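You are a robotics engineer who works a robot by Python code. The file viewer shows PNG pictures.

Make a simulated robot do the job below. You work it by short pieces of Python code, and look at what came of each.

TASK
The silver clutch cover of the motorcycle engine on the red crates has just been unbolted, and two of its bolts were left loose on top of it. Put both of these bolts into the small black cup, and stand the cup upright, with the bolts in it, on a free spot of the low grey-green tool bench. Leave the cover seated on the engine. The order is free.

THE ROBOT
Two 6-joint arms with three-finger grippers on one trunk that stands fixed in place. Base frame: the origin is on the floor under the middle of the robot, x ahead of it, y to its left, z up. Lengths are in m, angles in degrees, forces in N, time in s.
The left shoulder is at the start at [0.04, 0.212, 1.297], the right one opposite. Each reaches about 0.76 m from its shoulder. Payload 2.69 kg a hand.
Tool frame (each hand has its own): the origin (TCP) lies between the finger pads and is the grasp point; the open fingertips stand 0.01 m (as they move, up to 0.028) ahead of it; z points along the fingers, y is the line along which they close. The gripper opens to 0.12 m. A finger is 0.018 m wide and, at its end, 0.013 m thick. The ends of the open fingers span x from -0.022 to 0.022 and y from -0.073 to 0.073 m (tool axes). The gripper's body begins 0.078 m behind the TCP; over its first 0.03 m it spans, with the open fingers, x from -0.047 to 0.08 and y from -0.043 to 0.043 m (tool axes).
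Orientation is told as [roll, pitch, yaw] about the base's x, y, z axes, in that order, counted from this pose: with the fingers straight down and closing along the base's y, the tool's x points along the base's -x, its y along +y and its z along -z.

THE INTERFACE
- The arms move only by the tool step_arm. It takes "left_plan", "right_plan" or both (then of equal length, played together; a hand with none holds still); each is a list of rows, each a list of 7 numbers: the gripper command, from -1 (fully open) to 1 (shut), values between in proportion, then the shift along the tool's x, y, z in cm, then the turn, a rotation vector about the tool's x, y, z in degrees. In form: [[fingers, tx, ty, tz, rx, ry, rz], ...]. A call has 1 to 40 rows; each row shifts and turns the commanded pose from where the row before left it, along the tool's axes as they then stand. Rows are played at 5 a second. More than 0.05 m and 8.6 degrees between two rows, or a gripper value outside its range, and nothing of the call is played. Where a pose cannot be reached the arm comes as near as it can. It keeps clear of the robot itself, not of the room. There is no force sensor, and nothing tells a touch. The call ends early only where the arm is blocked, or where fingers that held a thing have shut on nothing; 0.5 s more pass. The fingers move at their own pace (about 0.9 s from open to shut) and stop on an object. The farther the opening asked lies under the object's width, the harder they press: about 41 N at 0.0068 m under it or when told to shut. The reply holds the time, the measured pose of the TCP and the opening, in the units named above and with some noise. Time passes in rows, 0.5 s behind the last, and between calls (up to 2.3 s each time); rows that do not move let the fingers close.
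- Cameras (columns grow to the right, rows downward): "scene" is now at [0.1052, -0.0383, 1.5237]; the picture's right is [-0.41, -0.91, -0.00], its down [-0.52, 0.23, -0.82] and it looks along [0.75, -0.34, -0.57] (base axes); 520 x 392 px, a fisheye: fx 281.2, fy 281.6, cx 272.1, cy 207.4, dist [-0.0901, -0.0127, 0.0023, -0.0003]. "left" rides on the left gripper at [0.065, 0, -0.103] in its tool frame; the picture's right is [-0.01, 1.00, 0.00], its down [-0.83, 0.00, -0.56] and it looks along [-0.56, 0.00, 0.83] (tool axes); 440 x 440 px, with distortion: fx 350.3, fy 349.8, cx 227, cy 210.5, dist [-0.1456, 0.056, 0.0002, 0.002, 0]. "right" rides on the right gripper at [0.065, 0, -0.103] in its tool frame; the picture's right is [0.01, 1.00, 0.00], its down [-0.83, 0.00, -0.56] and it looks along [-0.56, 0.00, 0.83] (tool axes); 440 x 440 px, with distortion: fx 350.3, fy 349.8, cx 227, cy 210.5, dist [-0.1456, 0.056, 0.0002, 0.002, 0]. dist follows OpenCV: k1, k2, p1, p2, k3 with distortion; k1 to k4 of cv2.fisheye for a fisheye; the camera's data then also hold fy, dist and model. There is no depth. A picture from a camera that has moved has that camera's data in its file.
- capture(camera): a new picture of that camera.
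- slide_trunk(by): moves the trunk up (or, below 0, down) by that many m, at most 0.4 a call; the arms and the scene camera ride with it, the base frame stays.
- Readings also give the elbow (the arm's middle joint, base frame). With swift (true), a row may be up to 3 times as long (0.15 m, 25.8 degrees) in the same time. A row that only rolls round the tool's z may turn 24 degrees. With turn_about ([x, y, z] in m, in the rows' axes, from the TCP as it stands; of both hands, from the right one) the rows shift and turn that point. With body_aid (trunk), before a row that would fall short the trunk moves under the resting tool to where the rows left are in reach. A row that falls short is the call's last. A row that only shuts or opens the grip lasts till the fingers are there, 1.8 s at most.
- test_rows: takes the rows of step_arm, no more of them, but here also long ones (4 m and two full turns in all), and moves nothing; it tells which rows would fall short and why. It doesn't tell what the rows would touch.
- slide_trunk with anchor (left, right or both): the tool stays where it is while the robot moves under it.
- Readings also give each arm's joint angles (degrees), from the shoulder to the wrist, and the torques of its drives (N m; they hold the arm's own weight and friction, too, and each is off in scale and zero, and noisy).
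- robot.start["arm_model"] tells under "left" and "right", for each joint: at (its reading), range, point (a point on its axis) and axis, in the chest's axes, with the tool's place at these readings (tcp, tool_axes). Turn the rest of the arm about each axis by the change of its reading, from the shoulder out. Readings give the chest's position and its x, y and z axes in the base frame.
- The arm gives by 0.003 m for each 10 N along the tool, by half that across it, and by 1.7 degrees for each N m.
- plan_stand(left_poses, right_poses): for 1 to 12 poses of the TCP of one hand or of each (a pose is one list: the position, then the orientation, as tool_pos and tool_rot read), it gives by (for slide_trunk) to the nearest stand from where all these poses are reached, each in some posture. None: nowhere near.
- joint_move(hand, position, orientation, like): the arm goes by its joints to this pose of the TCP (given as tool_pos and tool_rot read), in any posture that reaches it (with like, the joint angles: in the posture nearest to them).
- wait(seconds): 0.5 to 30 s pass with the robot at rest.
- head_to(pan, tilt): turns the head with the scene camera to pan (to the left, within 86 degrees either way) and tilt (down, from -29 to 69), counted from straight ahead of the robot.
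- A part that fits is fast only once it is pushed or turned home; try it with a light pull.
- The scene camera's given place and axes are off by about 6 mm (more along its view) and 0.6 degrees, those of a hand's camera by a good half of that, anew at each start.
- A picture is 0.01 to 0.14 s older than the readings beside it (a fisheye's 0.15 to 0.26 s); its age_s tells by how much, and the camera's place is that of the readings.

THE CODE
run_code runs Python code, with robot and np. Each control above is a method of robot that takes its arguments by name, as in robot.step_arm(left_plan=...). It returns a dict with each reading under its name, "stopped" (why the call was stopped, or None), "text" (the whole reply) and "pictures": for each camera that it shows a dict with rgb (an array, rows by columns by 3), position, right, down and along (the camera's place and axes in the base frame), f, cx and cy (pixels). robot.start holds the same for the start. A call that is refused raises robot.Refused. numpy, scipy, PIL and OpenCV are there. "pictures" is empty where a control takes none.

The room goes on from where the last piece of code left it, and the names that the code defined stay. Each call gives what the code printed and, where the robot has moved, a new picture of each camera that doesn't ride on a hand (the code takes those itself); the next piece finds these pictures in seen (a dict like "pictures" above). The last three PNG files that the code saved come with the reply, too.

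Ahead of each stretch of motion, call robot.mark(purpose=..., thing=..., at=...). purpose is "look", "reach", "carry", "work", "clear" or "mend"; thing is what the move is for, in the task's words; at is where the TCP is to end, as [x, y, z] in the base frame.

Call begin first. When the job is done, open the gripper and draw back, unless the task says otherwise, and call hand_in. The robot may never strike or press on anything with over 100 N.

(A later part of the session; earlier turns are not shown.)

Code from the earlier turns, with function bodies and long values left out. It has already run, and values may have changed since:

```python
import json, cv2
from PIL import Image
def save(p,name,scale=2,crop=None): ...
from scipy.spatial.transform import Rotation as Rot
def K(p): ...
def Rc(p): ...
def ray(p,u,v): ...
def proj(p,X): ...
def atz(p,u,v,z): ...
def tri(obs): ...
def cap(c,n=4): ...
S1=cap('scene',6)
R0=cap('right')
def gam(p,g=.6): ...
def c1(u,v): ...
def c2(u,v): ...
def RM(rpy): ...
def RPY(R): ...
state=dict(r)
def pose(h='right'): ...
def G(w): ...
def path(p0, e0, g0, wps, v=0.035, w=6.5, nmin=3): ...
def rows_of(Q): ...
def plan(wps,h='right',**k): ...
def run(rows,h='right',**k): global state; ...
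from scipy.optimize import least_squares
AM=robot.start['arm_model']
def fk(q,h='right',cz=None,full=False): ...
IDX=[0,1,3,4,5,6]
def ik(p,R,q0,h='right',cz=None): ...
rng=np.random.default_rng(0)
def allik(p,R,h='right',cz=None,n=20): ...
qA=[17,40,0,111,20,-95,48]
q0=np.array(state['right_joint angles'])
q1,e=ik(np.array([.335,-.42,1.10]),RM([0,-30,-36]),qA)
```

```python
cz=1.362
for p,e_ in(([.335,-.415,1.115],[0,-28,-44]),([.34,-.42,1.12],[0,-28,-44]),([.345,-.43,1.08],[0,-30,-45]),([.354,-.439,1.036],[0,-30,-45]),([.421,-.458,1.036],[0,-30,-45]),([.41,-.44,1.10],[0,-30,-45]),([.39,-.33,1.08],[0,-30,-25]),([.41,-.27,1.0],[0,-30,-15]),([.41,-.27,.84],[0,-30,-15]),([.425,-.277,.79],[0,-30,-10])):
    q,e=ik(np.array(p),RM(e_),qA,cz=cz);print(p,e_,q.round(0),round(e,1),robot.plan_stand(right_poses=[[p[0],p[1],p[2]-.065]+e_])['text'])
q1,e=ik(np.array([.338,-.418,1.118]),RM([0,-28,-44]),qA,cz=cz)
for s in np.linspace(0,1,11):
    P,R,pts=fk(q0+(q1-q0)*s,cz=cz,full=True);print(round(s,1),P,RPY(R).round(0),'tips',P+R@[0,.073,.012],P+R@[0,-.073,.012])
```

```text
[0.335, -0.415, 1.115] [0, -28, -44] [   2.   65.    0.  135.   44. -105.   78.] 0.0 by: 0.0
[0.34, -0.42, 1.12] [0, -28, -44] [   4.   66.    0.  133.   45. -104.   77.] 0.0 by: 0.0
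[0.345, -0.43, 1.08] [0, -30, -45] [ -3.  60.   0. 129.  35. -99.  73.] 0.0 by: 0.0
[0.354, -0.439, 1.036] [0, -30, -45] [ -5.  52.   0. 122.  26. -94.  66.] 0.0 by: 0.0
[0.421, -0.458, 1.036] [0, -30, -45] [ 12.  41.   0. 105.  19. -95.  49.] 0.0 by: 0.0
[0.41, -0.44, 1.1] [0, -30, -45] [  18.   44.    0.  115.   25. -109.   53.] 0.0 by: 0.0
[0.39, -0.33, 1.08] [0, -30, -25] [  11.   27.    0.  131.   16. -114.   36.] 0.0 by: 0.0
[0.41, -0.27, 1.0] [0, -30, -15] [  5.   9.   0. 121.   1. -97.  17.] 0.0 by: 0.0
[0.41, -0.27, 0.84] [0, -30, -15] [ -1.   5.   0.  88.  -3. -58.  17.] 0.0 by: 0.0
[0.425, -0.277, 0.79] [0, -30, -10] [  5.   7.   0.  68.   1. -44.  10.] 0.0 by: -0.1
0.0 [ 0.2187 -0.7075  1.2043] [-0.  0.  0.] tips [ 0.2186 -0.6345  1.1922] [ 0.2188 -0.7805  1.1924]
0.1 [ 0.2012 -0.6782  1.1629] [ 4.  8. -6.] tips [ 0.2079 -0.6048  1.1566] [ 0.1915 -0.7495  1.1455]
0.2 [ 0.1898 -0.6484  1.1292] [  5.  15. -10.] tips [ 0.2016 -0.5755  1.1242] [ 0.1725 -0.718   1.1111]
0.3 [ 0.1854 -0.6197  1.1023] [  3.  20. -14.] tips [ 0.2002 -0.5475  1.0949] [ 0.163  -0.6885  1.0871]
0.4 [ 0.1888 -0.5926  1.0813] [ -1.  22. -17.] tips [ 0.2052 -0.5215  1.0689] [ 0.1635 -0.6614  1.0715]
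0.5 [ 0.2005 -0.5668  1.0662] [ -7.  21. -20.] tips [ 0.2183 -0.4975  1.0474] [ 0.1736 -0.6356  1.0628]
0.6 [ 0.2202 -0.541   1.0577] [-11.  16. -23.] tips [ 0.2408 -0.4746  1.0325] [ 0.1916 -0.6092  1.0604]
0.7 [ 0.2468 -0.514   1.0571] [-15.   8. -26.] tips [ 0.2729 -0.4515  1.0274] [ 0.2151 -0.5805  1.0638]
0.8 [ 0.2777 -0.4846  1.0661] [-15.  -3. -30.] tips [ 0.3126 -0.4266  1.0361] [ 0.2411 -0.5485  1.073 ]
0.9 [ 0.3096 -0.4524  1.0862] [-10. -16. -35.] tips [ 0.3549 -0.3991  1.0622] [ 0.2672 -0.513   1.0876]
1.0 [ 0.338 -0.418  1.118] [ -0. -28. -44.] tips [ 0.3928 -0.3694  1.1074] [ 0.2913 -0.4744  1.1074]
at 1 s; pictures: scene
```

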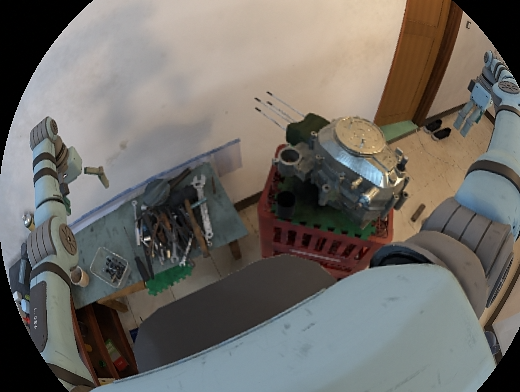

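```python
def sim(Q,q0,cz=None,show=True):
    q=np.array(q0,float);out=[]
    for a in Q:
        q,e=ik(a[:3],RM(a[3:6]),q,cz=cz);out.append((q,e))
        if show:print(a[:3].round(3),a[3:6].round(0),q[IDX].round(0),round(e,1))
    return out
p0,e0=pose();p0=p0+[0,0,.065]
Q=path(p0,e0,-1,[([.285,-.55,1.165],[0,-8,-22],-.3),([.338,-.43,1.125],[0,-26,-37],G(.04))])
o=sim(Q,q0,cz=cz)
qb=o[-1][0]
q1,e=ik(np.array([.338,-.423,1.085]),RM([0,-30,-45]),qA,cz=cz);print(q1,e)
for s in np.linspace(0,1,6):
    P,R=fk(qb+(q1-qb)*s,cz=cz);print(round(s,1),P,RPY(R).round(0))
```

```text
[ 0.219 -0.709  1.204] [ 0. -0.  0.] [-39. 108.  24. 132. -88. -61.] 0.0
[ 0.223 -0.699  1.202] [ 0. -0. -1.] [-22. 104.  36. 116. -88. -50.] 0.0
[ 0.232 -0.677  1.198] [ 0. -1. -5.] [  7.  94.  50.  89. -97. -36.] 0.0
[ 0.245 -0.646  1.19 ] [ 0. -2. -9.] [  13.   90.   58.   84. -102.  -24.] 10.0
[ 0.258 -0.614  1.182] [  0.  -3. -13.] [  10.   90.   66.   87. -101.  -11.] 19.3
[ 0.271 -0.583  1.174] [  0.  -6. -18.] [  8.  90.  75.  89. -99.   3.] 26.3
[ 0.284 -0.552  1.166] [  0.  -8. -22.] [  6.  90.  86.  88. -96.  17.] 29.9
[ 0.297 -0.521  1.156] [  0. -11. -26.] [  3.  90.  97.  85. -92.  33.] 30.2
[ 0.311 -0.491  1.147] [  0. -15. -30.] [  0.  90. 109.  79. -87.  50.] 27.2
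[ 0.324 -0.46   1.136] [  0. -20. -33.] [ -4.  90. 121.  70. -83.  67.] 18.4
[ 0.333 -0.44   1.129] [  0. -24. -36.] [ -8.  90. 128.  62. -80.  78.] 8.8
[ 0.338 -0.43   1.125] [  0. -26. -37.] [-10.  90. 131.  58. -79.  83.] 2.8
[  -3.1059   60.9327    0.      132.2359   35.2935 -100.8141   75.4524] 9.319147288025847e-13
0.0 [ 0.3394 -0.429   1.1248] [ -1. -26. -37.]
0.2 [ 0.3399 -0.4312  1.1167] [ -1. -27. -38.]
0.4 [ 0.3401 -0.4317  1.1087] [ -1. -28. -39.]
0.6 [ 0.3399 -0.4306  1.1007] [ -0. -29. -41.]
0.8 [ 0.3393 -0.4277  1.0928] [ -0. -30. -43.]
1.0 [ 0.338 -0.423  1.085] [ -0. -30. -45.]
at 1 s; pictures: none, as the robot has not moved
```

```python
WP1=[([.305,-.635,1.185],[0,-3,-13],-.7),([.355,-.53,1.16],[0,-12,-26],-.2),([.345,-.44,1.125],[0,-24,-36],G(.04))]
Q=path(p0,e0,-1,WP1)
o=sim(Q,q0,cz=cz)
for P_,E_ in(([.35,-.435,1.125],[0,-24,-38]),([.345,-.43,1.125],[0,-23,-37]),([.34,-.425,1.125],[0,-23,-37])):
    print(P_,E_,ik(np.array(P_),RM(E_),[-20,105,0,125,65,-65,90],cz=cz))
```

```text
[ 0.219 -0.709  1.204] [ 0. -0.  0.] [-39. 108.  24. 132. -88. -61.] 0.0
[ 0.229 -0.703  1.203] [ 0. -0. -1.] [-36. 108.  28. 130. -87. -56.] 0.0
[ 0.248 -0.691  1.199] [ 0. -0. -4.] [-32. 108.  35. 127. -84. -48.] 0.0
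[ 0.274 -0.67   1.194] [ 0. -1. -7.] [-28. 109.  45. 124. -81. -36.] 0.0
[ 0.296 -0.647  1.188] [  0.  -2. -11.] [-25. 108.  54. 120. -78. -24.] 0.0
[ 0.315 -0.622  1.182] [  0.  -4. -15.] [-21. 108.  63. 116. -75. -12.] 0.0
[ 0.333 -0.593  1.176] [  0.  -6. -19.] [-18. 107.  72. 111. -72.   1.] 0.0
[ 0.348 -0.563  1.169] [  0.  -9. -22.] [-15. 105.  83. 105. -69.  16.] 0.0
[ 0.355 -0.532  1.161] [  0. -12. -26.] [ -9. 101.  93.  94. -70.  31.] 0.0
[ 0.355 -0.502  1.151] [  0. -15. -29.] [  0.  90. 104.  80. -80.  44.] 2.1
[ 0.352 -0.471  1.139] [  0. -19. -33.] [ -3.  90. 115.  72. -78.  60.] 4.3
[ 0.348 -0.45   1.13 ] [  0. -22. -35.] [ -7.  90. 122.  65. -77.  71.] 3.3
[ 0.345 -0.44   1.125] [  0. -24. -36.] [ -9.  90. 126.  61. -77.  77.] 2.1
[0.35, -0.435, 1.125] [0, -24, -38] (array([-19.1101, 104.6653,   0.    , 126.265 ,  63.5582, -62.8888,
        88.3004]), np.float64(6.385133018441552e-13))
[0.345, -0.43, 1.125] [0, -23, -37] (array([-17.0375, 102.1914,   0.    , 127.2175,  64.366 , -65.5297,
        85.8518]), np.float64(6.823525937907789e-13))
[0.34, -0.425, 1.125] [0, -23, -37] (array([-15.4677,  99.9076,   0.    , 129.0049,  63.4431, -68.538 ,
        86.0486]), np.float64(6.803213433297135e-13))
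at 1 s; pictures: none, as the robot has not moved
```

```python
WP1=[([.305,-.635,1.185],[0,-2,-13],-.7),([.355,-.53,1.16],[0,-9,-26],-.2),([.34,-.425,1.125],[0,-22,-37],G(.04))]
Q=path(p0,e0,-1,WP1)
o=sim(Q,q0,cz=cz,show=False);print([(round(q[1]),round(e,1)) for q,e in o])
if max(e for q,e in o)<.1:
    robot.mark(purpose='reach',thing='nearer bolt on the clutch cover',at=[.354,-.439,1.036])
    state=dict(robot.slide_trunk(by=.065));print(state['text'])
    S2=cap('scene',6)
    rows=plan(WP1)
    t=robot.test_rows(right_plan=rows)['text'];print(len(rows),t)
    if t.startswith('every'):
        run(rows)
        R1=cap('right');save(R1,'r.png',2.4)
```

```text
[(108, np.float64(0.0)), (108, np.float64(0.0)), (108, np.float64(0.0)), (109, np.float64(0.0)), (110, np.float64(0.0)), (110, np.float64(0.0)), (110, np.float64(0.0)), (110, np.float64(0.0)), (106, np.float64(0.0)), (101, np.float64(0.0)), (96, np.float64(0.0)), (98, np.float64(0.0)), (102, np.float64(0.0))]
t: 2.6
left_tool_pos: [0.5518, 0.2103, 1.0952]
left_tool_rot: [0.0, 0.1, 0.0]
left_grip_width: 0.1197
left_joint angles: [64.9, -0.1, 0.0, 44.6, -0.1, -109.5, 0.0]
left_joint torques: [11.05, 0.49, 0.28, 4.61, -0.15, -0.07, 0.05]
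left_elbow: [0.317, 0.2135, 1.2657]
right_tool_pos: [0.218, -0.709, 1.2022]
right_tool_rot: [0.0, 0.0, 0.1]
right_grip_width: 0.1199
right_joint angles: [-34.5, 107.0, 0.0, 27.0, 127.9, -87.5, -58.6]
right_joint torques: [4.94, 16.6, 0.72, -4.03, -0.01, 0.04, -0.18]
right_elbow: [0.112, -0.4933, 1.4157]
trunk travel left (down, up): [-0.489, 0.009]
chest position: [-0.0008, -0.0008, 1.3607]
chest axes: [[1.0, 0.0, -0.0002], [0.0, 1.0, 0.0005], [0.0002, -0.0005, 1.0]]
head pan, tilt: [-29.9, 60.0]
12 every row is in reach
stopped None t 5.5 [0.3407, -0.4246, 1.1251] [0.0, -22.4, -37.2] w 0.0399 q [-17.3, 103.4, 0.0, 128.4, 65.1, -65.3, 87.4] tau [6.37, 11.29, 0.7, -0.62, -0.36, 0.23, -0.1] chest [-0.0009, -0.0003, 1.3604]
at 6 s; pictures: scene, r.png
```

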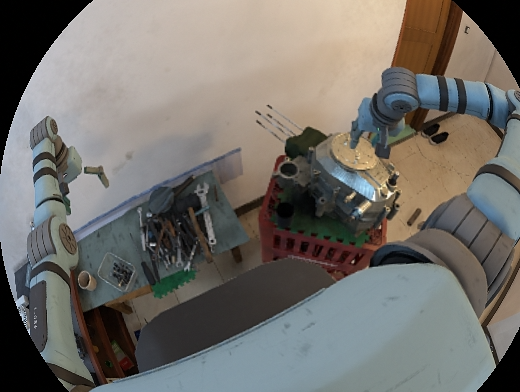

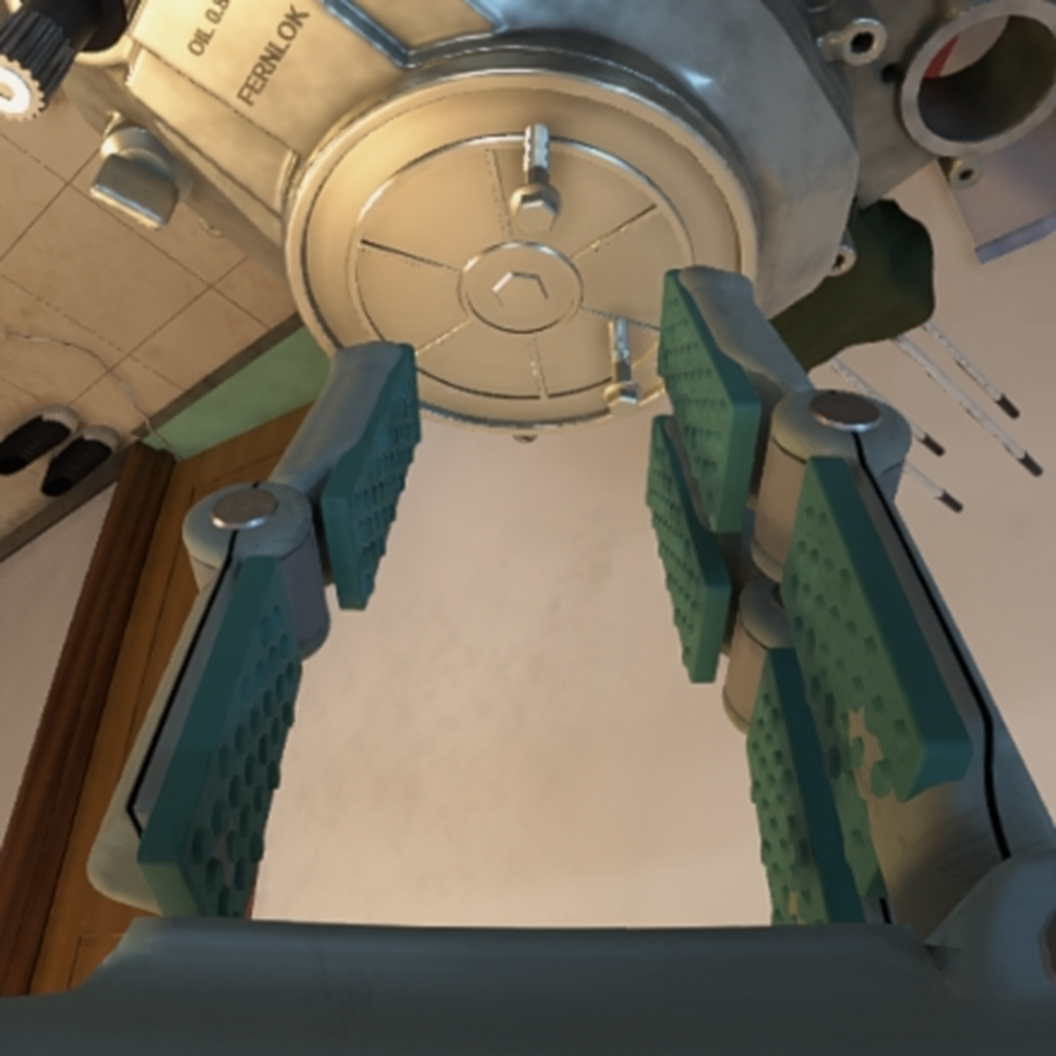

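```python
R1=cap('right',8)
im=Image.fromarray(R1['rgb'].astype(np.uint8)).crop((180,30,300,190)).resize((840,1120),Image.BICUBIC);im.save('r.png')
save(S2,'s.png',12,(320,120,390,185))
```

```text
at 6 s; pictures: r.png, s.png
```

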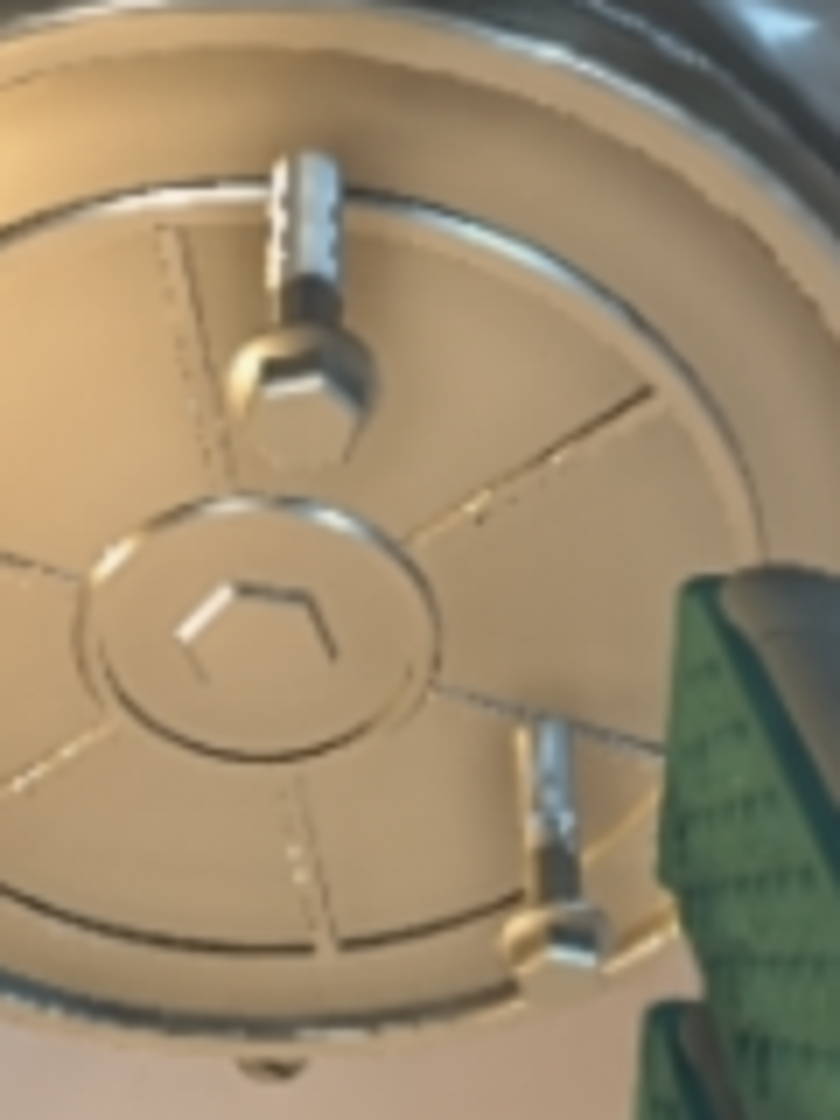

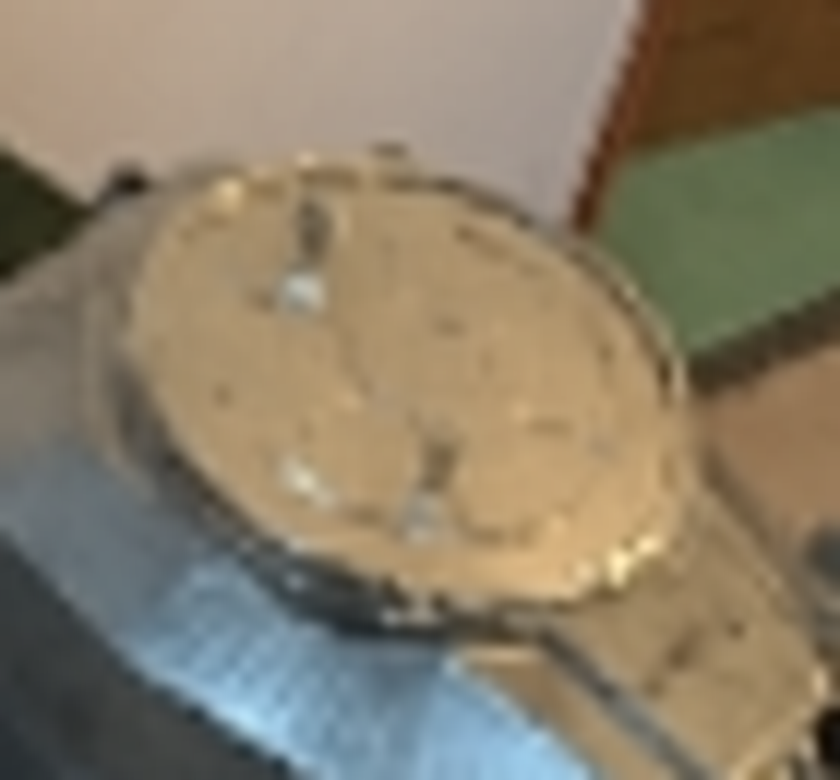

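```python
def z1(u,v): return (180+(u+.5)/7-.5,30+(v+.5)/7-.5)
def z2(u,v): return (320+(u+.5)/12-.5,120+(v+.5)/12-.5)
print('near base',tri([(R1,*z1(306,178)),(S2,*z2(422,530))]),tri([(R1,*z1(306,178)),(S1,*c1(667,342))]))
print('far base',tri([(R1,*z1(543,735)),(S2,*z2(300,303))]),tri([(R1,*z1(543,735)),(S1,*c1(598,228))]))
print('stud',tri([(R1,526/2.4,437/2.4),(R0,402.5,313.7)]))
for z in(.99,1.0,1.01):
    for b,f in(((306,178),(303,385)),((543,735),(553,940))):
        B=atz(R1,*z1(*b),z);o,d=ray(R1,*z1(*f));t=((B-o)[:2]@d[:2])/(d[:2]@d[:2]);F=o+t*d
        print(z,B,F,'dist',t)
for a,b in(((228,385),(378,385)),((268,200),(343,200)),((499,940),(607,940))):
    print(np.arccos(ray(R1,*z1(*a))[1]@ray(R1,*z1(*b))[1]))
def toolpt(p,u,v,y,st=None):
    P,E=st or pose();R=RM(E);o,d=ray(p,u,v);o=R.T@(o-P);d=R.T@d;return o+d*(y-o[1])/d[1]
for (u,v,y) in((413,347,-.02),(420,425,-.02),(665,272,.02),(657,372,.02),(654,418,.02),(646,495,.02),(366,608,-.02),(720,530,.02)):
    print(toolpt(R1,u/2.4-.3,v/2.4-.3,y))
for a,b in [((1010,410),(742,728)),((1036,470),(757,770)),((1010,410),(796,718)),((938,450),(742,728)),((957,507),(757,770))]:
    print(tri([(R1,a[0]/2.4,a[1]/2.4),(R0,b[0]/2,b[1]/2)]))
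print('housing',tri([(R1,985/2.4,75/2.4),(S1,*c1(240,395))]))
```

```text
near base (array([ 0.3508, -0.4339,  1.0183]), [0.0028, 0.0028]) (array([ 0.3493, -0.4321,  1.0219]), [0.0031, 0.0031])
far base (array([ 0.4238, -0.4601,  1.0058]), [0.0023, 0.0023]) (array([ 0.4215, -0.4579,  1.0099]), [0.003, 0.003])
stud (array([ 0.4504, -0.5176,  1.0024]), [0.0014, 0.0014])
0.99 [ 0.3614 -0.4445  0.99  ] [ 0.3614 -0.4444  1.0218] dist 0.21569584314889706
0.99 [ 0.4343 -0.466   0.99  ] [ 0.4341 -0.4664  1.0213] dist 0.26537877563785217
1.0 [ 0.3565 -0.4407  1.    ] [ 0.3566 -0.4406  1.0302] dist 0.20522517115137778
1.0 [ 0.426  -0.4611  1.    ] [ 0.4257 -0.4615  1.0298] dist 0.2524963108010633
1.01 [ 0.3517 -0.4368  1.01  ] [ 0.3517 -0.4368  1.0387] dist 0.19475449915385848
1.01 [ 0.4176 -0.4563  1.01  ] [ 0.4174 -0.4566  1.0382] dist 0.23961384596427424
0.05851898468324561
0.02869446746939006
0.04352199793120293
[ 0.0159 -0.02    0.0102]
[ 0.0027 -0.02    0.0107]
[0.0177 0.02   0.0394]
[-0.0015  0.02    0.0395]
[-0.0106  0.02    0.0385]
[-0.0295  0.02    0.0406]
[ 0.005  -0.02   -0.0348]
[ 0.0066  0.02   -0.0224]
(array([ 0.8818, -0.3676,  0.7836]), [0.0099, 0.0099])
(array([ 0.8887, -0.3654,  0.8362]), [0.0071, 0.0071])
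(array([ 0.7641, -0.3664,  0.8555]), [0.0027, 0.0027])
(array([ 0.779 , -0.4184,  0.8554]), [0.0024, 0.0024])
(array([ 0.7798, -0.4179,  0.9012]), [0.0017, 0.0017])
housing (array([ 0.4899, -0.3278,  0.8976]), [0.0045, 0.0045])
at 6 s; pictures: none, as the robot has not moved
```

```python
from PIL import ImageDraw
def zoom(p,box,s=8,step=10,g=.8,pts=None):
    a=255*(np.asarray(p['rgb'],float)/255)**g
    im=Image.fromarray(a.astype(np.uint8)).crop(box);im=im.resize((im.width*s,im.height*s),Image.BICUBIC);d=ImageDraw.Draw(im)
    for u in range(-(-box[0]//step)*step,box[2],step):
        d.text(((u-box[0]+.5)*s,0),str(u),fill=(255,255,0))
        for v in range(-(-box[1]//step)*step,box[3],step):
            x,y=(u-box[0]+.5)*s,(v-box[1]+.5)*s;d.ellipse((x-1,y-1,x+1,y+1),fill=(255,0,0))
    for v in range(-(-box[1]//step)*step,box[3],step): d.text((0,(v-box[1]+.5)*s),str(v),fill=(255,255,0))
    if pts is not None:
        for u,v in pts:
            x,y=(u-box[0]+.5)*s,(v-box[1]+.5)*s;d.ellipse((x-2,y-2,x+2,y+2),fill=(0,255,255))
    return im
def side(ims,name):
    W=sum(i.width for i in ims);H=max(i.height for i in ims);o=Image.new('RGB',(W,H));x=0
    for i in ims:o.paste(i,(x,0));x+=i.width
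    o.save(name)
ST1=pose();ST0=(np.array([0.2186,-0.7092,1.1392]),np.array([0,-.1,.1]))
side([zoom(R1,(140,100,200,220)),zoom(R1,(255,100,315,220))],'a.png')
side([zoom(R0,(25,120,85,250)),zoom(R0,(360,120,420,250))],'b.png')
```

```text
at 6 s; pictures: a.png, b.png
```

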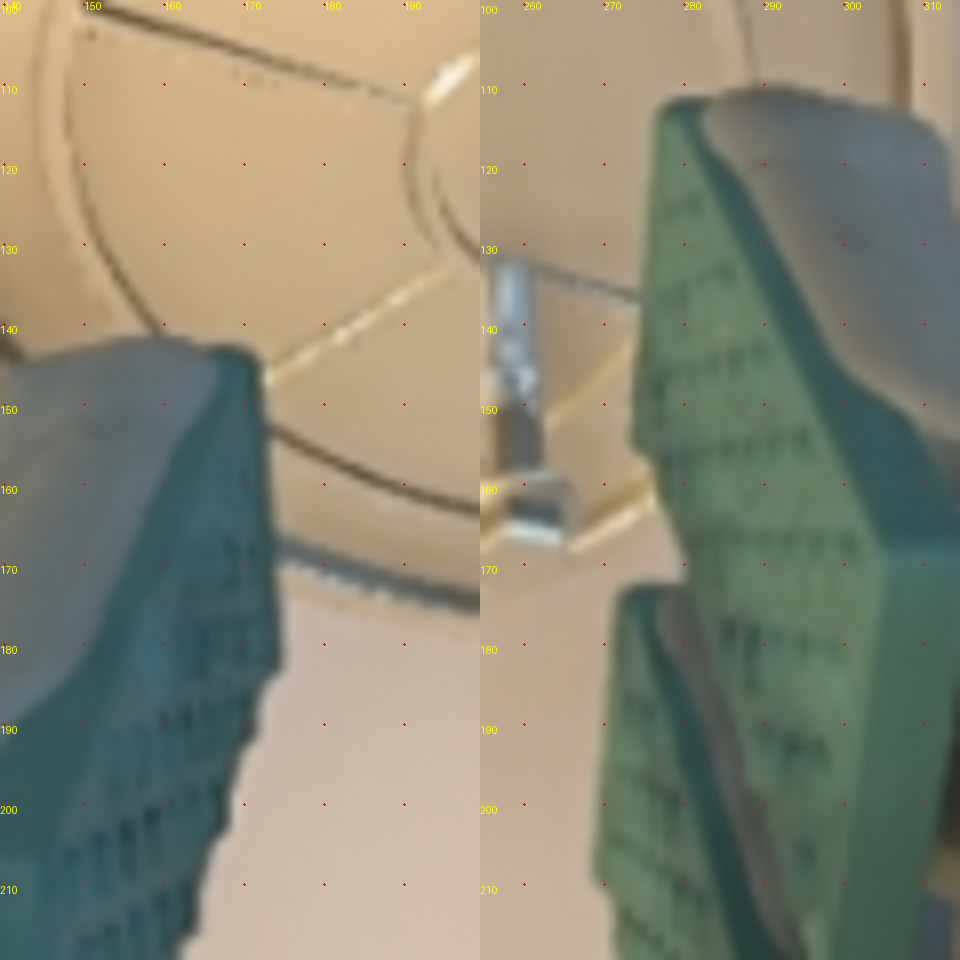

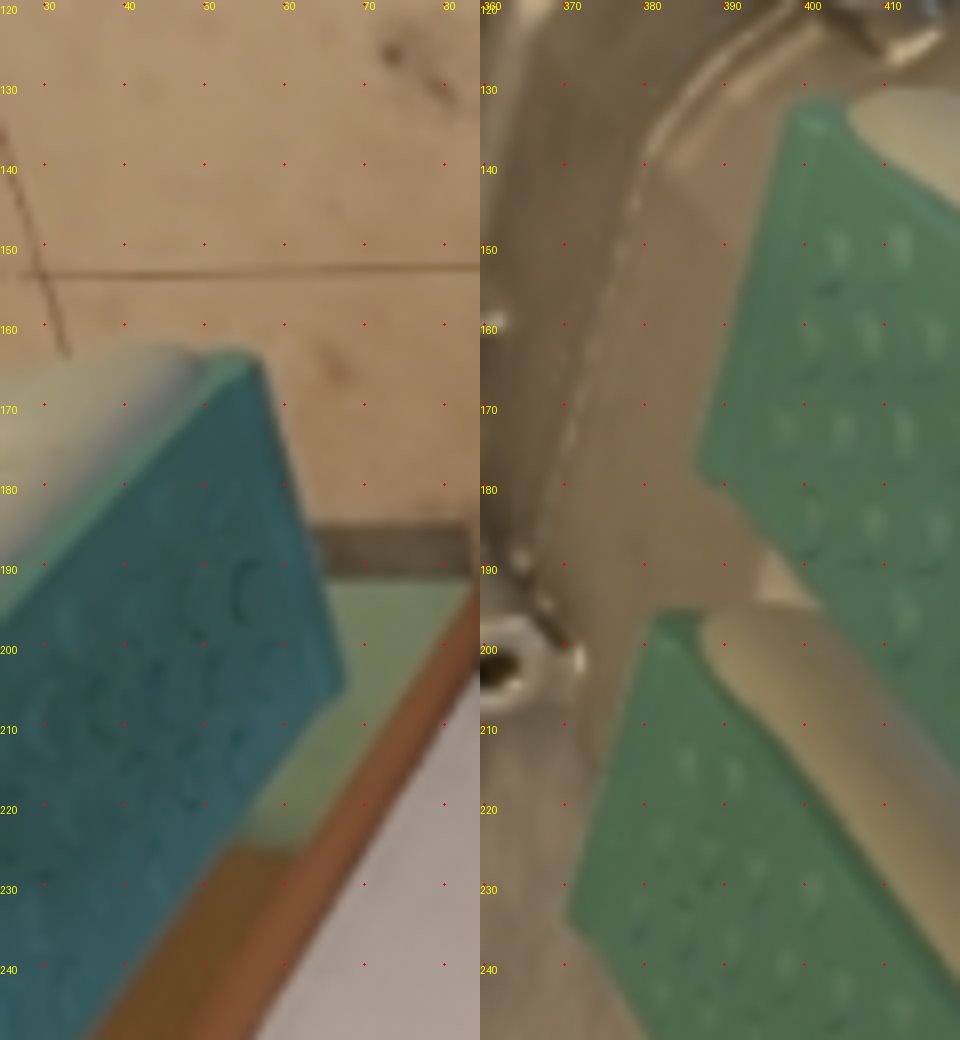

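```python
def camtool(p,st):
    R=RM(st[1]);return R.T@(p['position']-st[0]),R.T@Rc(p)
ct,cR=camtool(R1,ST1);print(ct,cR);print(camtool(R0,ST0))
U,_,Vt=np.linalg.svd(cR+camtool(R0,ST0)[1]);cR=U@Vt;ct=(ct+camtool(R0,ST0)[0])/2
def mk(p,pos,R):
    q=dict(p);q['position']=pos;q['right'],q['down'],q['along']=R.T;return q
def toolcam(x): return mk(R1,ct+x[:3],Rot.from_rotvec(x[3:6]).as_matrix()@cR)
def corr(p,x):
    Rt=Rc(p)@cR.T
    return mk(p,p['position']+Rt@x[:3],Rt@Rot.from_rotvec(x[3:6]).as_matrix()@cR)
def corrS(p,y): return mk(p,p['position']+Rc(p)@y[:3],Rc(p)@Rot.from_rotvec(y[3:6]).as_matrix())
xs=[.009,-.009,.022,.004,-.004,-.022];sg=[-1,-1,1,1,1,1]
o1=np.array([(171.8,142.7),(175,183.5),(276.6,111.7),(273.2,155.5),(271.6,172.5),(268.4,209.7)])
o0=np.array([(57,163),(67.9,206),(398.2,131.5),(385.9,178.7),(380.7,195.5),(369.9,234.7)])
def fres(x):
    c=toolcam(x)
    a=proj(c,[(X,s*(.02+x[8]),x[6]) for X,s in zip(xs,sg)])-o1
    b=proj(c,[(X,s*(.06+x[8]),x[7]) for X,s in zip(xs,sg)])-o0
    return np.r_[a.ravel()/.7,b.ravel()/.7,x[:3]/.003,x[3:6]/np.radians(.35),(x[7]-.01)/.001,x[8]/.0005]
s=least_squares(fres,np.r_[np.zeros(6),.026,.01,0],x_scale=.001);XC=s.x;print(XC[:3],np.degrees(XC[3:6]),XC[6:],s.fun.round(1))
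R1c=corr(R1,XC);R0c=corr(R0,XC)
print('near base',tri([(R1c,*z1(306,178)),(S2,*z2(422,530))]))
print('far base',tri([(R1c,*z1(543,735)),(S2,*z2(300,303))]))
print('stud',tri([(R1c,526/2.4,437/2.4),(R0c,402.5,313.7)]))
for z in(.99,1.0,1.01):
    for b,f in(((306,178),(303,385)),((543,735),(553,940))):
        B=atz(R1c,*z1(*b),z);o,d=ray(R1c,*z1(*f));t=((B-o)[:2]@d[:2])/(d[:2]@d[:2]);F=o+t*d
        print(z,B,F,'dist',t)
```

```text
[ 0.0642 -0.0009 -0.1031] [[ 0.0047 -0.8304 -0.5572]
 [ 1.      0.0041  0.0022]
 [ 0.0006 -0.5572  0.8304]]
(array([ 0.064 , -0.0003, -0.1025]), array([[ 0.004 , -0.8318, -0.5551],
       [ 1.    ,  0.0036,  0.0016],
       [ 0.0007, -0.555 ,  0.8318]]))
[-0.0012  0.0019  0.0017] [ 0.001   0.1558 -0.2004] [0.0276 0.0098 0.0001] [ 0.3  0.8  0.2 -0.7 -0.2  0.3 -0.3 -0.1 -0.2  0.8 -0.1 -0.5 -0.5  0.8
  0.2 -1.   0.3  0.2  0.1 -1.2  0.1  1.3  0.  -0.9 -0.4  0.6  0.6  0.
  0.4 -0.6 -0.2  0.2]
near base (array([ 0.3494, -0.4308,  1.0227]), [0.0021, 0.0021])
far base (array([ 0.4201, -0.4555,  1.0115]), [0.0024, 0.0024])
stud (array([ 0.4506, -0.5151,  1.0012]), [0.0027, 0.0027])
0.99 [ 0.3629 -0.4431  0.99  ] [ 0.3629 -0.443   1.0217] dist 0.21406066719752861
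0.99 [ 0.4352 -0.4641  0.99  ] [ 0.435  -0.4644  1.0211] dist 0.2631324218851159
1.0 [ 0.358  -0.4393  1.    ] [ 0.3581 -0.4392  1.0301] dist 0.2036143743157093
1.0 [ 0.4268 -0.4593  1.    ] [ 0.4267 -0.4596  1.0296] dist 0.2502913970406128
1.01 [ 0.3532 -0.4355  1.01  ] [ 0.3533 -0.4354  1.0386] dist 0.19316808143388997
1.01 [ 0.4185 -0.4544  1.01  ] [ 0.4183 -0.4548  1.0381] dist 0.2374503721961099
at 6 s; pictures: none, as the robot has not moved
```

```python
EG=[0,-30,-44]
Ppre=np.array([.356,-.4375,1.034])-RM(EG)[:,2]*.07;print(Ppre)
q1,e=ik(Ppre,RM(EG),qA);print(q1,e)
qb=np.array(state['right_joint angles']);zs=[]
for s_ in np.linspace(0,1,6):
    P,R=fk(qb+(q1-qb)*s_);zs.append(P[2]);print(round(s_,1),P,RPY(R).round(0))
if e<.1 and min(zs)>1.088:
    r=robot.joint_move(hand='right',position=Ppre.tolist(),orientation=EG,like=q1.tolist());state=dict(r);print(r['stopped'],r['text'])
    R2=cap('right',8);ST2=pose();save(R2,'r.png',2.4)
```

```text
[ 0.3308 -0.4132  1.0946]
[  -1.7557   61.1632    0.      135.4955   36.7855 -103.901    76.3965] 2.8515118184046113e-13
0.0 [ 0.339  -0.4248  1.1246] [ -0. -22. -37.]
0.2 [ 0.3352 -0.4296  1.1172] [ -1. -24. -37.]
0.4 [ 0.3332 -0.4308  1.1102] [ -1. -26. -38.]
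0.6 [ 0.3323 -0.4285  1.104 ] [ -1. -28. -39.]
0.8 [ 0.3317 -0.4226  1.0988] [ -1. -29. -41.]
1.0 [ 0.3308 -0.4132  1.0946] [  0. -30. -44.]
None t: 7.2
left_tool_pos: [0.552, 0.2129, 1.0954]
left_tool_rot: [0.0, 0.0, 0.0]
left_grip_width: 0.1197
left_joint angles: [65.0, 0.0, 0.0, 44.3, 0.0, -109.3, 0.0]
left_joint torques: [11.06, 0.6, 0.46, 4.33, -0.18, 0.0, 0.01]
left_elbow: [0.319, 0.2116, 1.2641]
right_tool_pos: [0.3311, -0.4144, 1.0936]
right_tool_rot: [0.3, -29.9, -43.9]
right_grip_width: 0.0399
right_joint angles: [-2.7, 61.9, 0.0, 135.7, 36.8, -102.9, 77.2]
right_joint torques: [4.31, 10.84, 0.71, 3.02, -0.41, 0.31, -0.1]
right_elbow: [0.0613, -0.4717, 1.2195]
trunk travel left (down, up): [-0.489, 0.009]
chest position: [-0.0001, -0.0013, 1.3615]
chest axes: [[1.0, 0.0, -0.0002], [0.0, 1.0, 0.0002], [0.0002, -0.0002, 1.0]]
head pan, tilt: [-29.9, 60.0]
at 7 s; pictures: scene, r.png
```

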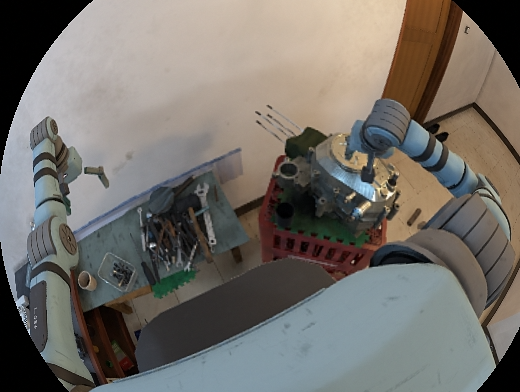

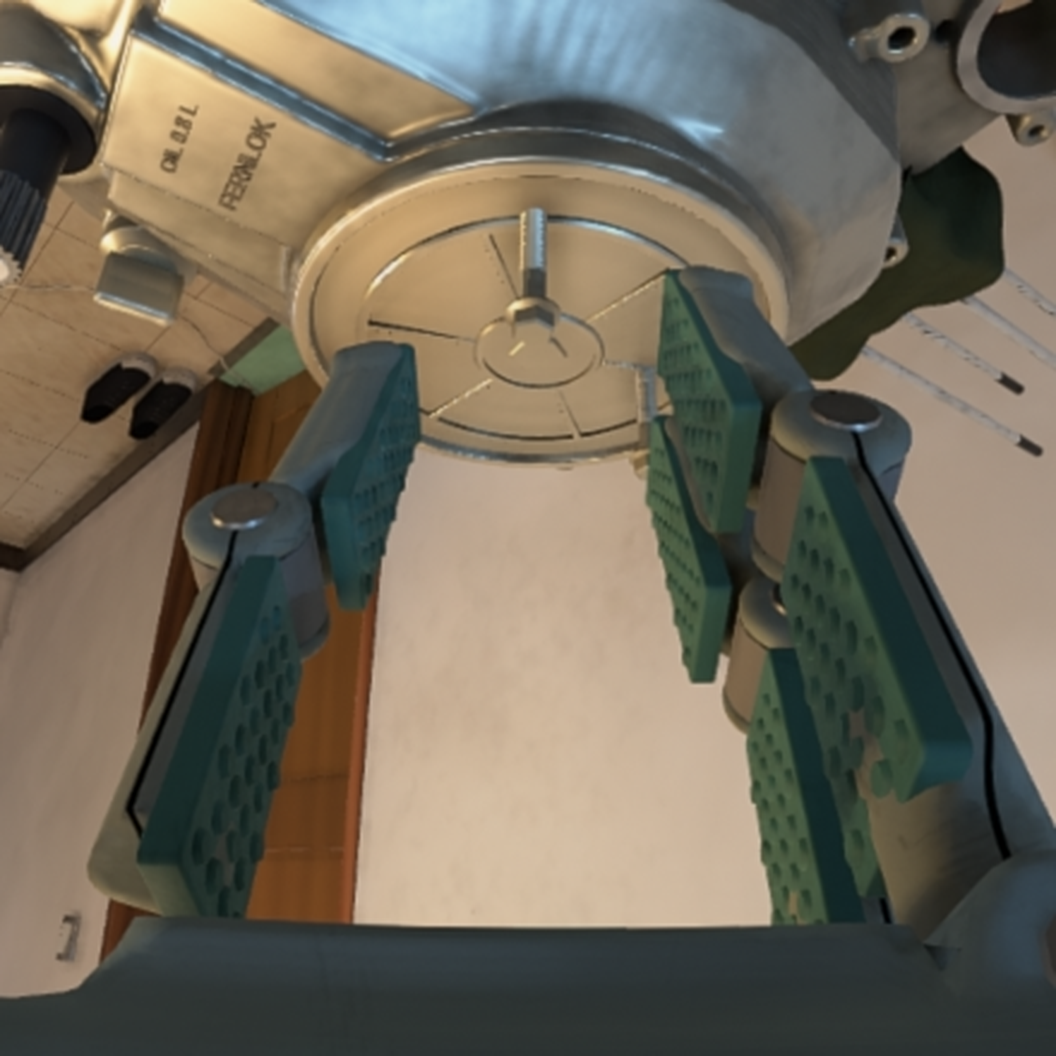

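```python
side([zoom(R1,(190,40,280,185),6),zoom(R2,(190,70,280,215),6)],'a.png')
R2c=corr(R2,XC)
def k(u,v): return (u/2.4-.3,v/2.4-.3)
for n,a,b in[('centre',(521,287),(539,350)),('spokeL',(362,242),(370,322)),('hole',(861,42),(903,36)),('hole2',(965,175),(1037,130)),('K',(302,14),(270,125)),('flange',(535,204),(535,317)),('base',(537,134),(534,216)),('farbase',(618,324),(644,372))]:
    print(n,tri([(R1c,*k(*a)),(R2c,*k(*b))]))
```

```text
centre (array([ 0.3895, -0.4683,  1.0108]), [0.0003, 0.0003])
spokeL (array([ 0.3518, -0.4947,  1.0081]), [0.0002, 0.0002])
hole (array([ 0.4161, -0.3616,  0.9465]), [0.0004, 0.0004])
hole2 (array([ 0.5301, -0.3447,  0.8913]), [0.0004, 0.0004])
K (array([ 0.3003, -0.4619,  1.0024]), [0.0004, 0.0004])
flange (array([ 0.3535, -0.4349,  1.0392]), [0.0006, 0.0006])
base (array([ 0.3541, -0.4357,  1.0094]), [0.0003, 0.0003])
farbase (array([ 0.419 , -0.4546,  1.0096]), [0.0, 0.0])
at 7 s; pictures: a.png
```

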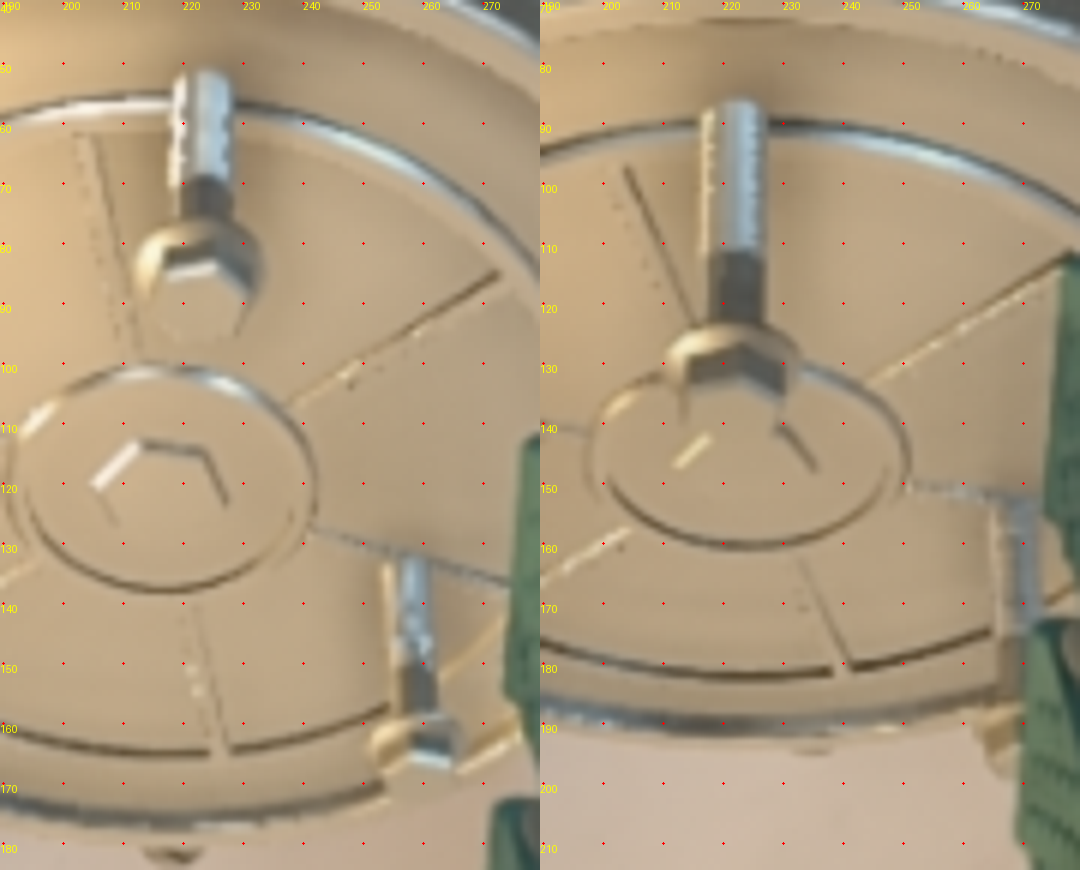

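```python
F1=np.array([.3538,-.4354,1.038]);F2=np.array([.4190,-.4548,1.038])
OFF=np.array([.0058,0,.0176])
T=F1-RM(EG)@OFF;print(T)
rows=plan([(T,EG,G(.026))],v=.016)
t=robot.test_rows(right_plan=rows)['text'];print(len(rows),t)
def intool(X):
    P,E=pose();return RM(E).T@(np.array(X)-P)
if t.startswith('every'):
    robot.mark(purpose='reach',thing='nearer bolt on the clutch cover',at=T.tolist())
    run(rows);R3=cap('right',6);R3c=corr(R3,XC);print(intool(F1))
    zoom(R3,(150,50,300,230),6,pts=proj(R3c,[F1,F1-[0,0,.029]])).save('a.png')
```

```text
[ 0.3511 -0.4328  1.0561]
5 every row is in reach
stopped None t 8.6 [0.3506, -0.433, 1.0582] [-0.2, -29.9, -43.9] w 0.0278 q [-3.1, 54.9, 0.0, 125.8, 29.8, -97.1, 67.7] tau [5.14, 11.09, 0.74, 4.13, -0.44, 0.4, -0.09] chest [0.0, -0.0011, 1.3615]
[0.0066 0.0006 0.0195]
at 9 s; pictures: scene, a.png
```

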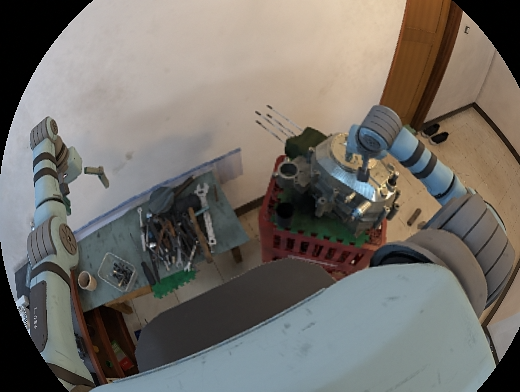

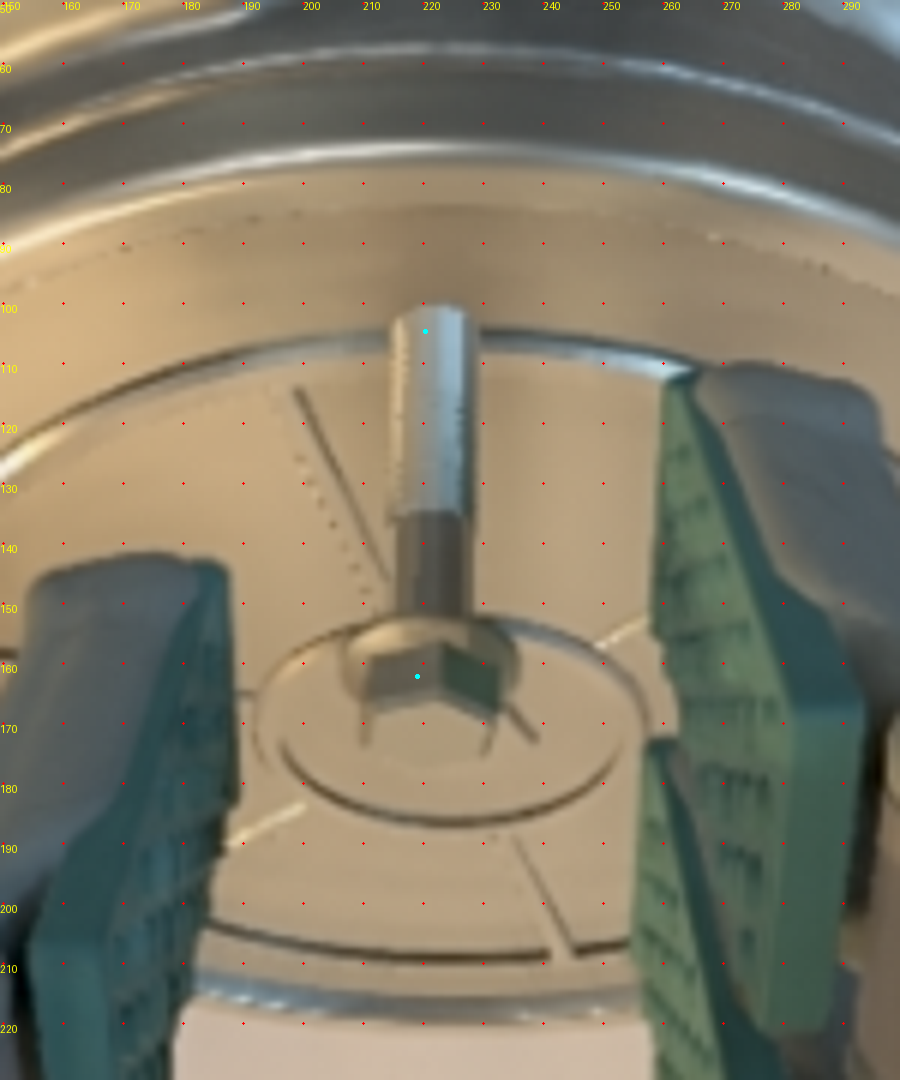

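```python
def toolof(p):
    Rt=Rc(p)@cR.T;return p['position']-Rt@ct,Rt
X,res=tri([(R1c,222.7,84.7),(R2c,222.3,131),(R3c,221.3,160.5)]);P,Rt=toolof(R3);print(X,res,P,RPY(Rt),Rt.T@(X-P),intool(X))
X,res=tri([(R1c,223.2,54.5),(R2c,222,89),(R3c,221.8,104.3)]);print(X,res)
tc=toolcam(XC)
a=np.arccos(ray(tc,206.3,160.5)[1]@ray(tc,236.3,160.5)[1]);o,d=ray(tc,221.3,160.5)
for D in(.0113,.0115,.012):print(D,o+d*D/a)
```

```text
[ 0.3552 -0.4362  1.0365] [0.0007, 0.0006, 0.0005] [ 0.3518 -0.4316  1.0562] [ -0.1791 -29.8311 -43.8567] [ 0.0049 -0.0009  0.0199] [0.006  0.0009 0.0216]
[ 0.3542 -0.4357  1.0085] [0.0005, 0.0003, 0.0005]
0.0113 [ 0.0057 -0.0005  0.0188]
0.0115 [ 0.0047 -0.0005  0.021 ]
0.012 [ 0.0022 -0.0006  0.0263]
at 9 s; pictures: none, as the robot has not moved
```

```python
gb=G(.007)
run([[G(.019),-.08,-.04,.2,0,0,0],[gb,0,0,0,0,0,0],[gb,0,0,0,0,0,0]])
R4=cap('right',4);zoom(R4,(150,50,300,230),6).save('a.png')
```

```text
stopped None t 9.9 [0.3511, -0.4346, 1.0556] [-0.2, -29.8, -44.4] w 0.011 q [-2.8, 54.3, 0.0, 125.0, 29.4, -97.1, 67.4] tau [5.11, 10.57, 0.62, 3.68, -0.47, 0.39, -0.13] chest [-0.0002, -0.001, 1.3615]
at 10 s; pictures: scene, a.png
```

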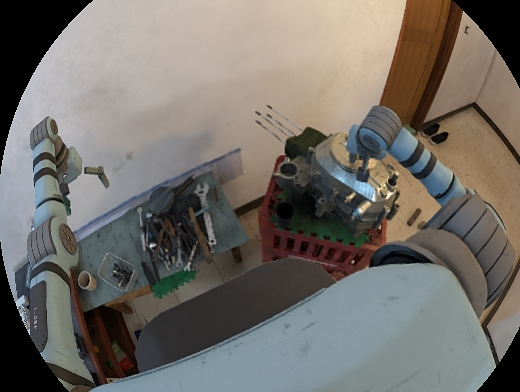

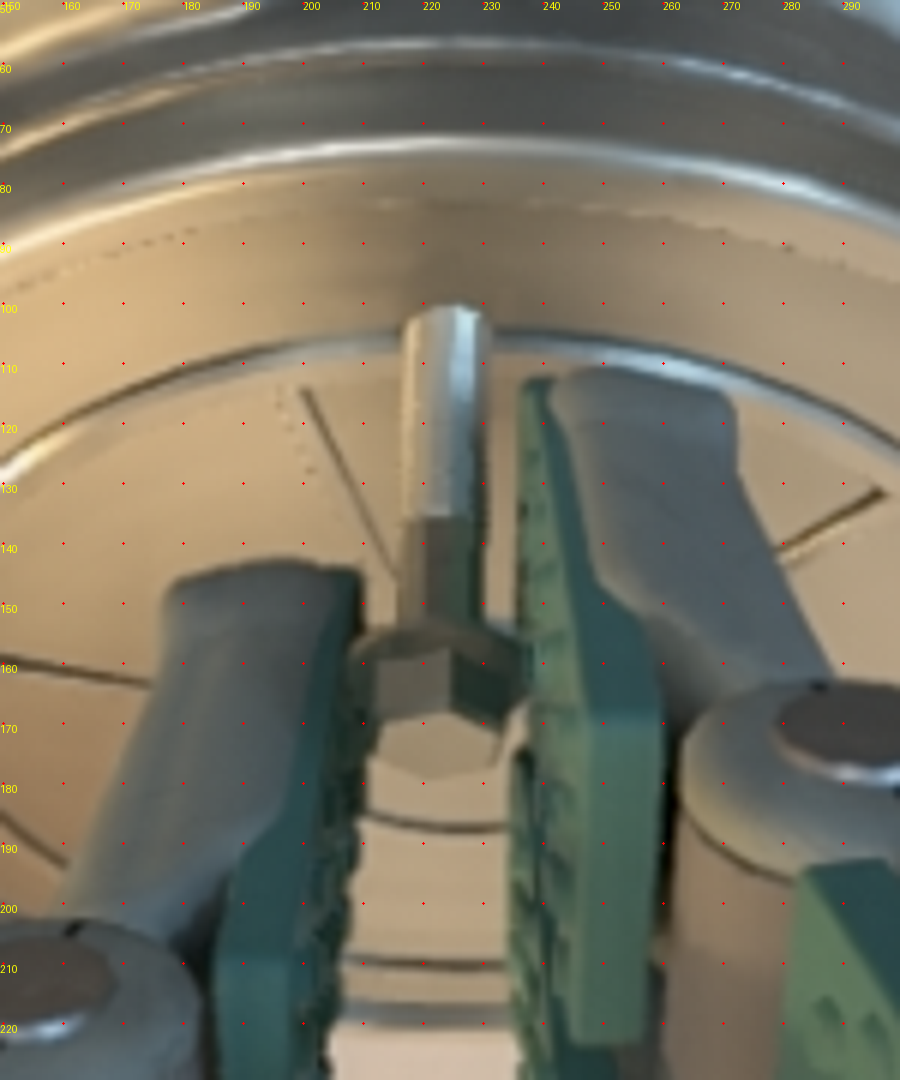

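```python
pairs=[((R1c,k(861,42)),(R2c,k(903,36)),c1(408,403)),((R1c,k(965,175)),(R2c,k(1037,130)),c1(233,332)),((R1c,k(521,287)),(R2c,k(539,350)),c1(662,268)),
 ((R1c,(223.2,54.5)),(R2c,(222,89)),c1(667,342)),((R1c,k(618,324)),(R2c,k(644,372)),c1(598,228)),
 ((R1c,k(1010,410)),(R0c,(398,359)),c1(35,110)),((R1c,k(957,507)),(R0c,(378.5,385)),c1(105,15)),
 ((R0c,(402.8,75.8)),None,c1(935,628)),((R0c,(422.3,42)),None,c1(700,897)),((R1c,k(842,260)),None,c1(381,260)),((R0c,(48.8,37.8)),None,c1(1045/2.5*6-1500,532/2.5*6-540))]
def sres(y):
    S=corrS(S1,y);o=[]
    for a,b,c in pairs:
        if b: X=tri([(a[0],*a[1]),(b[0],*b[1])])[0];o+=list((proj(S,X)[0]-c)/.8)
        else:
            o1_,d1=ray(a[0],*a[1]);o2,d2=ray(S,*c);n=np.cross(d1,d2);X=tri([(a[0],*a[1]),(S,*c)])[0];o.append((o1_-o2)@n/np.linalg.norm(n)/np.linalg.norm(X-o2)*281/1.)
    return np.r_[o,y[:3]/.005,y[3:]/np.radians(.5)]
s=least_squares(sres,np.zeros(6),x_scale=.001,loss='soft_l1');YS=s.x;print(YS[:3],np.degrees(YS[3:]),s.fun.round(1))
S1c=corrS(S1,YS);S2c=corrS(S2,YS)
print('mat',tri([(R0c,422.3,42),(S1c,*c1(700,897))]),'tube',tri([(R0c,402.8,75.8),(S1c,*c1(935,628))]))
for z in(.79,.8,.81,.82):print(z,atz(S1c,*c1(217,655),z))
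print('cup foot',atz(S1c,*c1(210,775),.74),'mount',atz(S1c,*c1(458,585),.903),'housing',atz(S1c,*c1(240,395),.893),'lug',atz(S1c,*c1(152,425),.892),'boss',atz(S1c,*c1(550,520),.946),'other',atz(S1c,*c1(320,545),.84),atz(S1c,*c1(655,695),.94))
S3=cap('scene',6);S3c=corrS(S3,YS)
side([zoom(S1,(255,140,325,235),7,g=.5),zoom(S3,(255,150,325,245),7,g=.5)],'a.png')
```

```text
[-0.0006  0.0017  0.0009] [-0.3259  0.0748 -0.0283] [ 0.2  0.1 -1.2 -0.2  0.6 -1.4 -0.6  0.8 -0.2  0.1  1.4  0.6 -0.1 -0.3
 -0.4  0.7  0.2 -0.2 -0.1  0.3  0.2 -0.7  0.1 -0.1]
mat (array([ 0.2101, -0.44  ,  0.7379]), [0.001, 0.001]) tube (array([ 0.2226, -0.5385,  0.9017]), [0.0006, 0.0006])
0.79 [ 0.4286 -0.2815  0.79  ]
0.8 [ 0.4236 -0.2779  0.8   ]
0.81 [ 0.4186 -0.2744  0.81  ]
0.82 [ 0.4136 -0.2708  0.82  ]
cup foot [ 0.3956 -0.2599  0.74  ] mount [ 0.3509 -0.3483  0.903 ] housing [ 0.4915 -0.3275  0.893 ] lug [ 0.4966 -0.2836  0.892 ] boss [ 0.338  -0.3781  0.946 ] other [ 0.4312 -0.3376  0.84  ] [ 0.2529 -0.3684  0.94  ]
at 10 s; pictures: a.png
```

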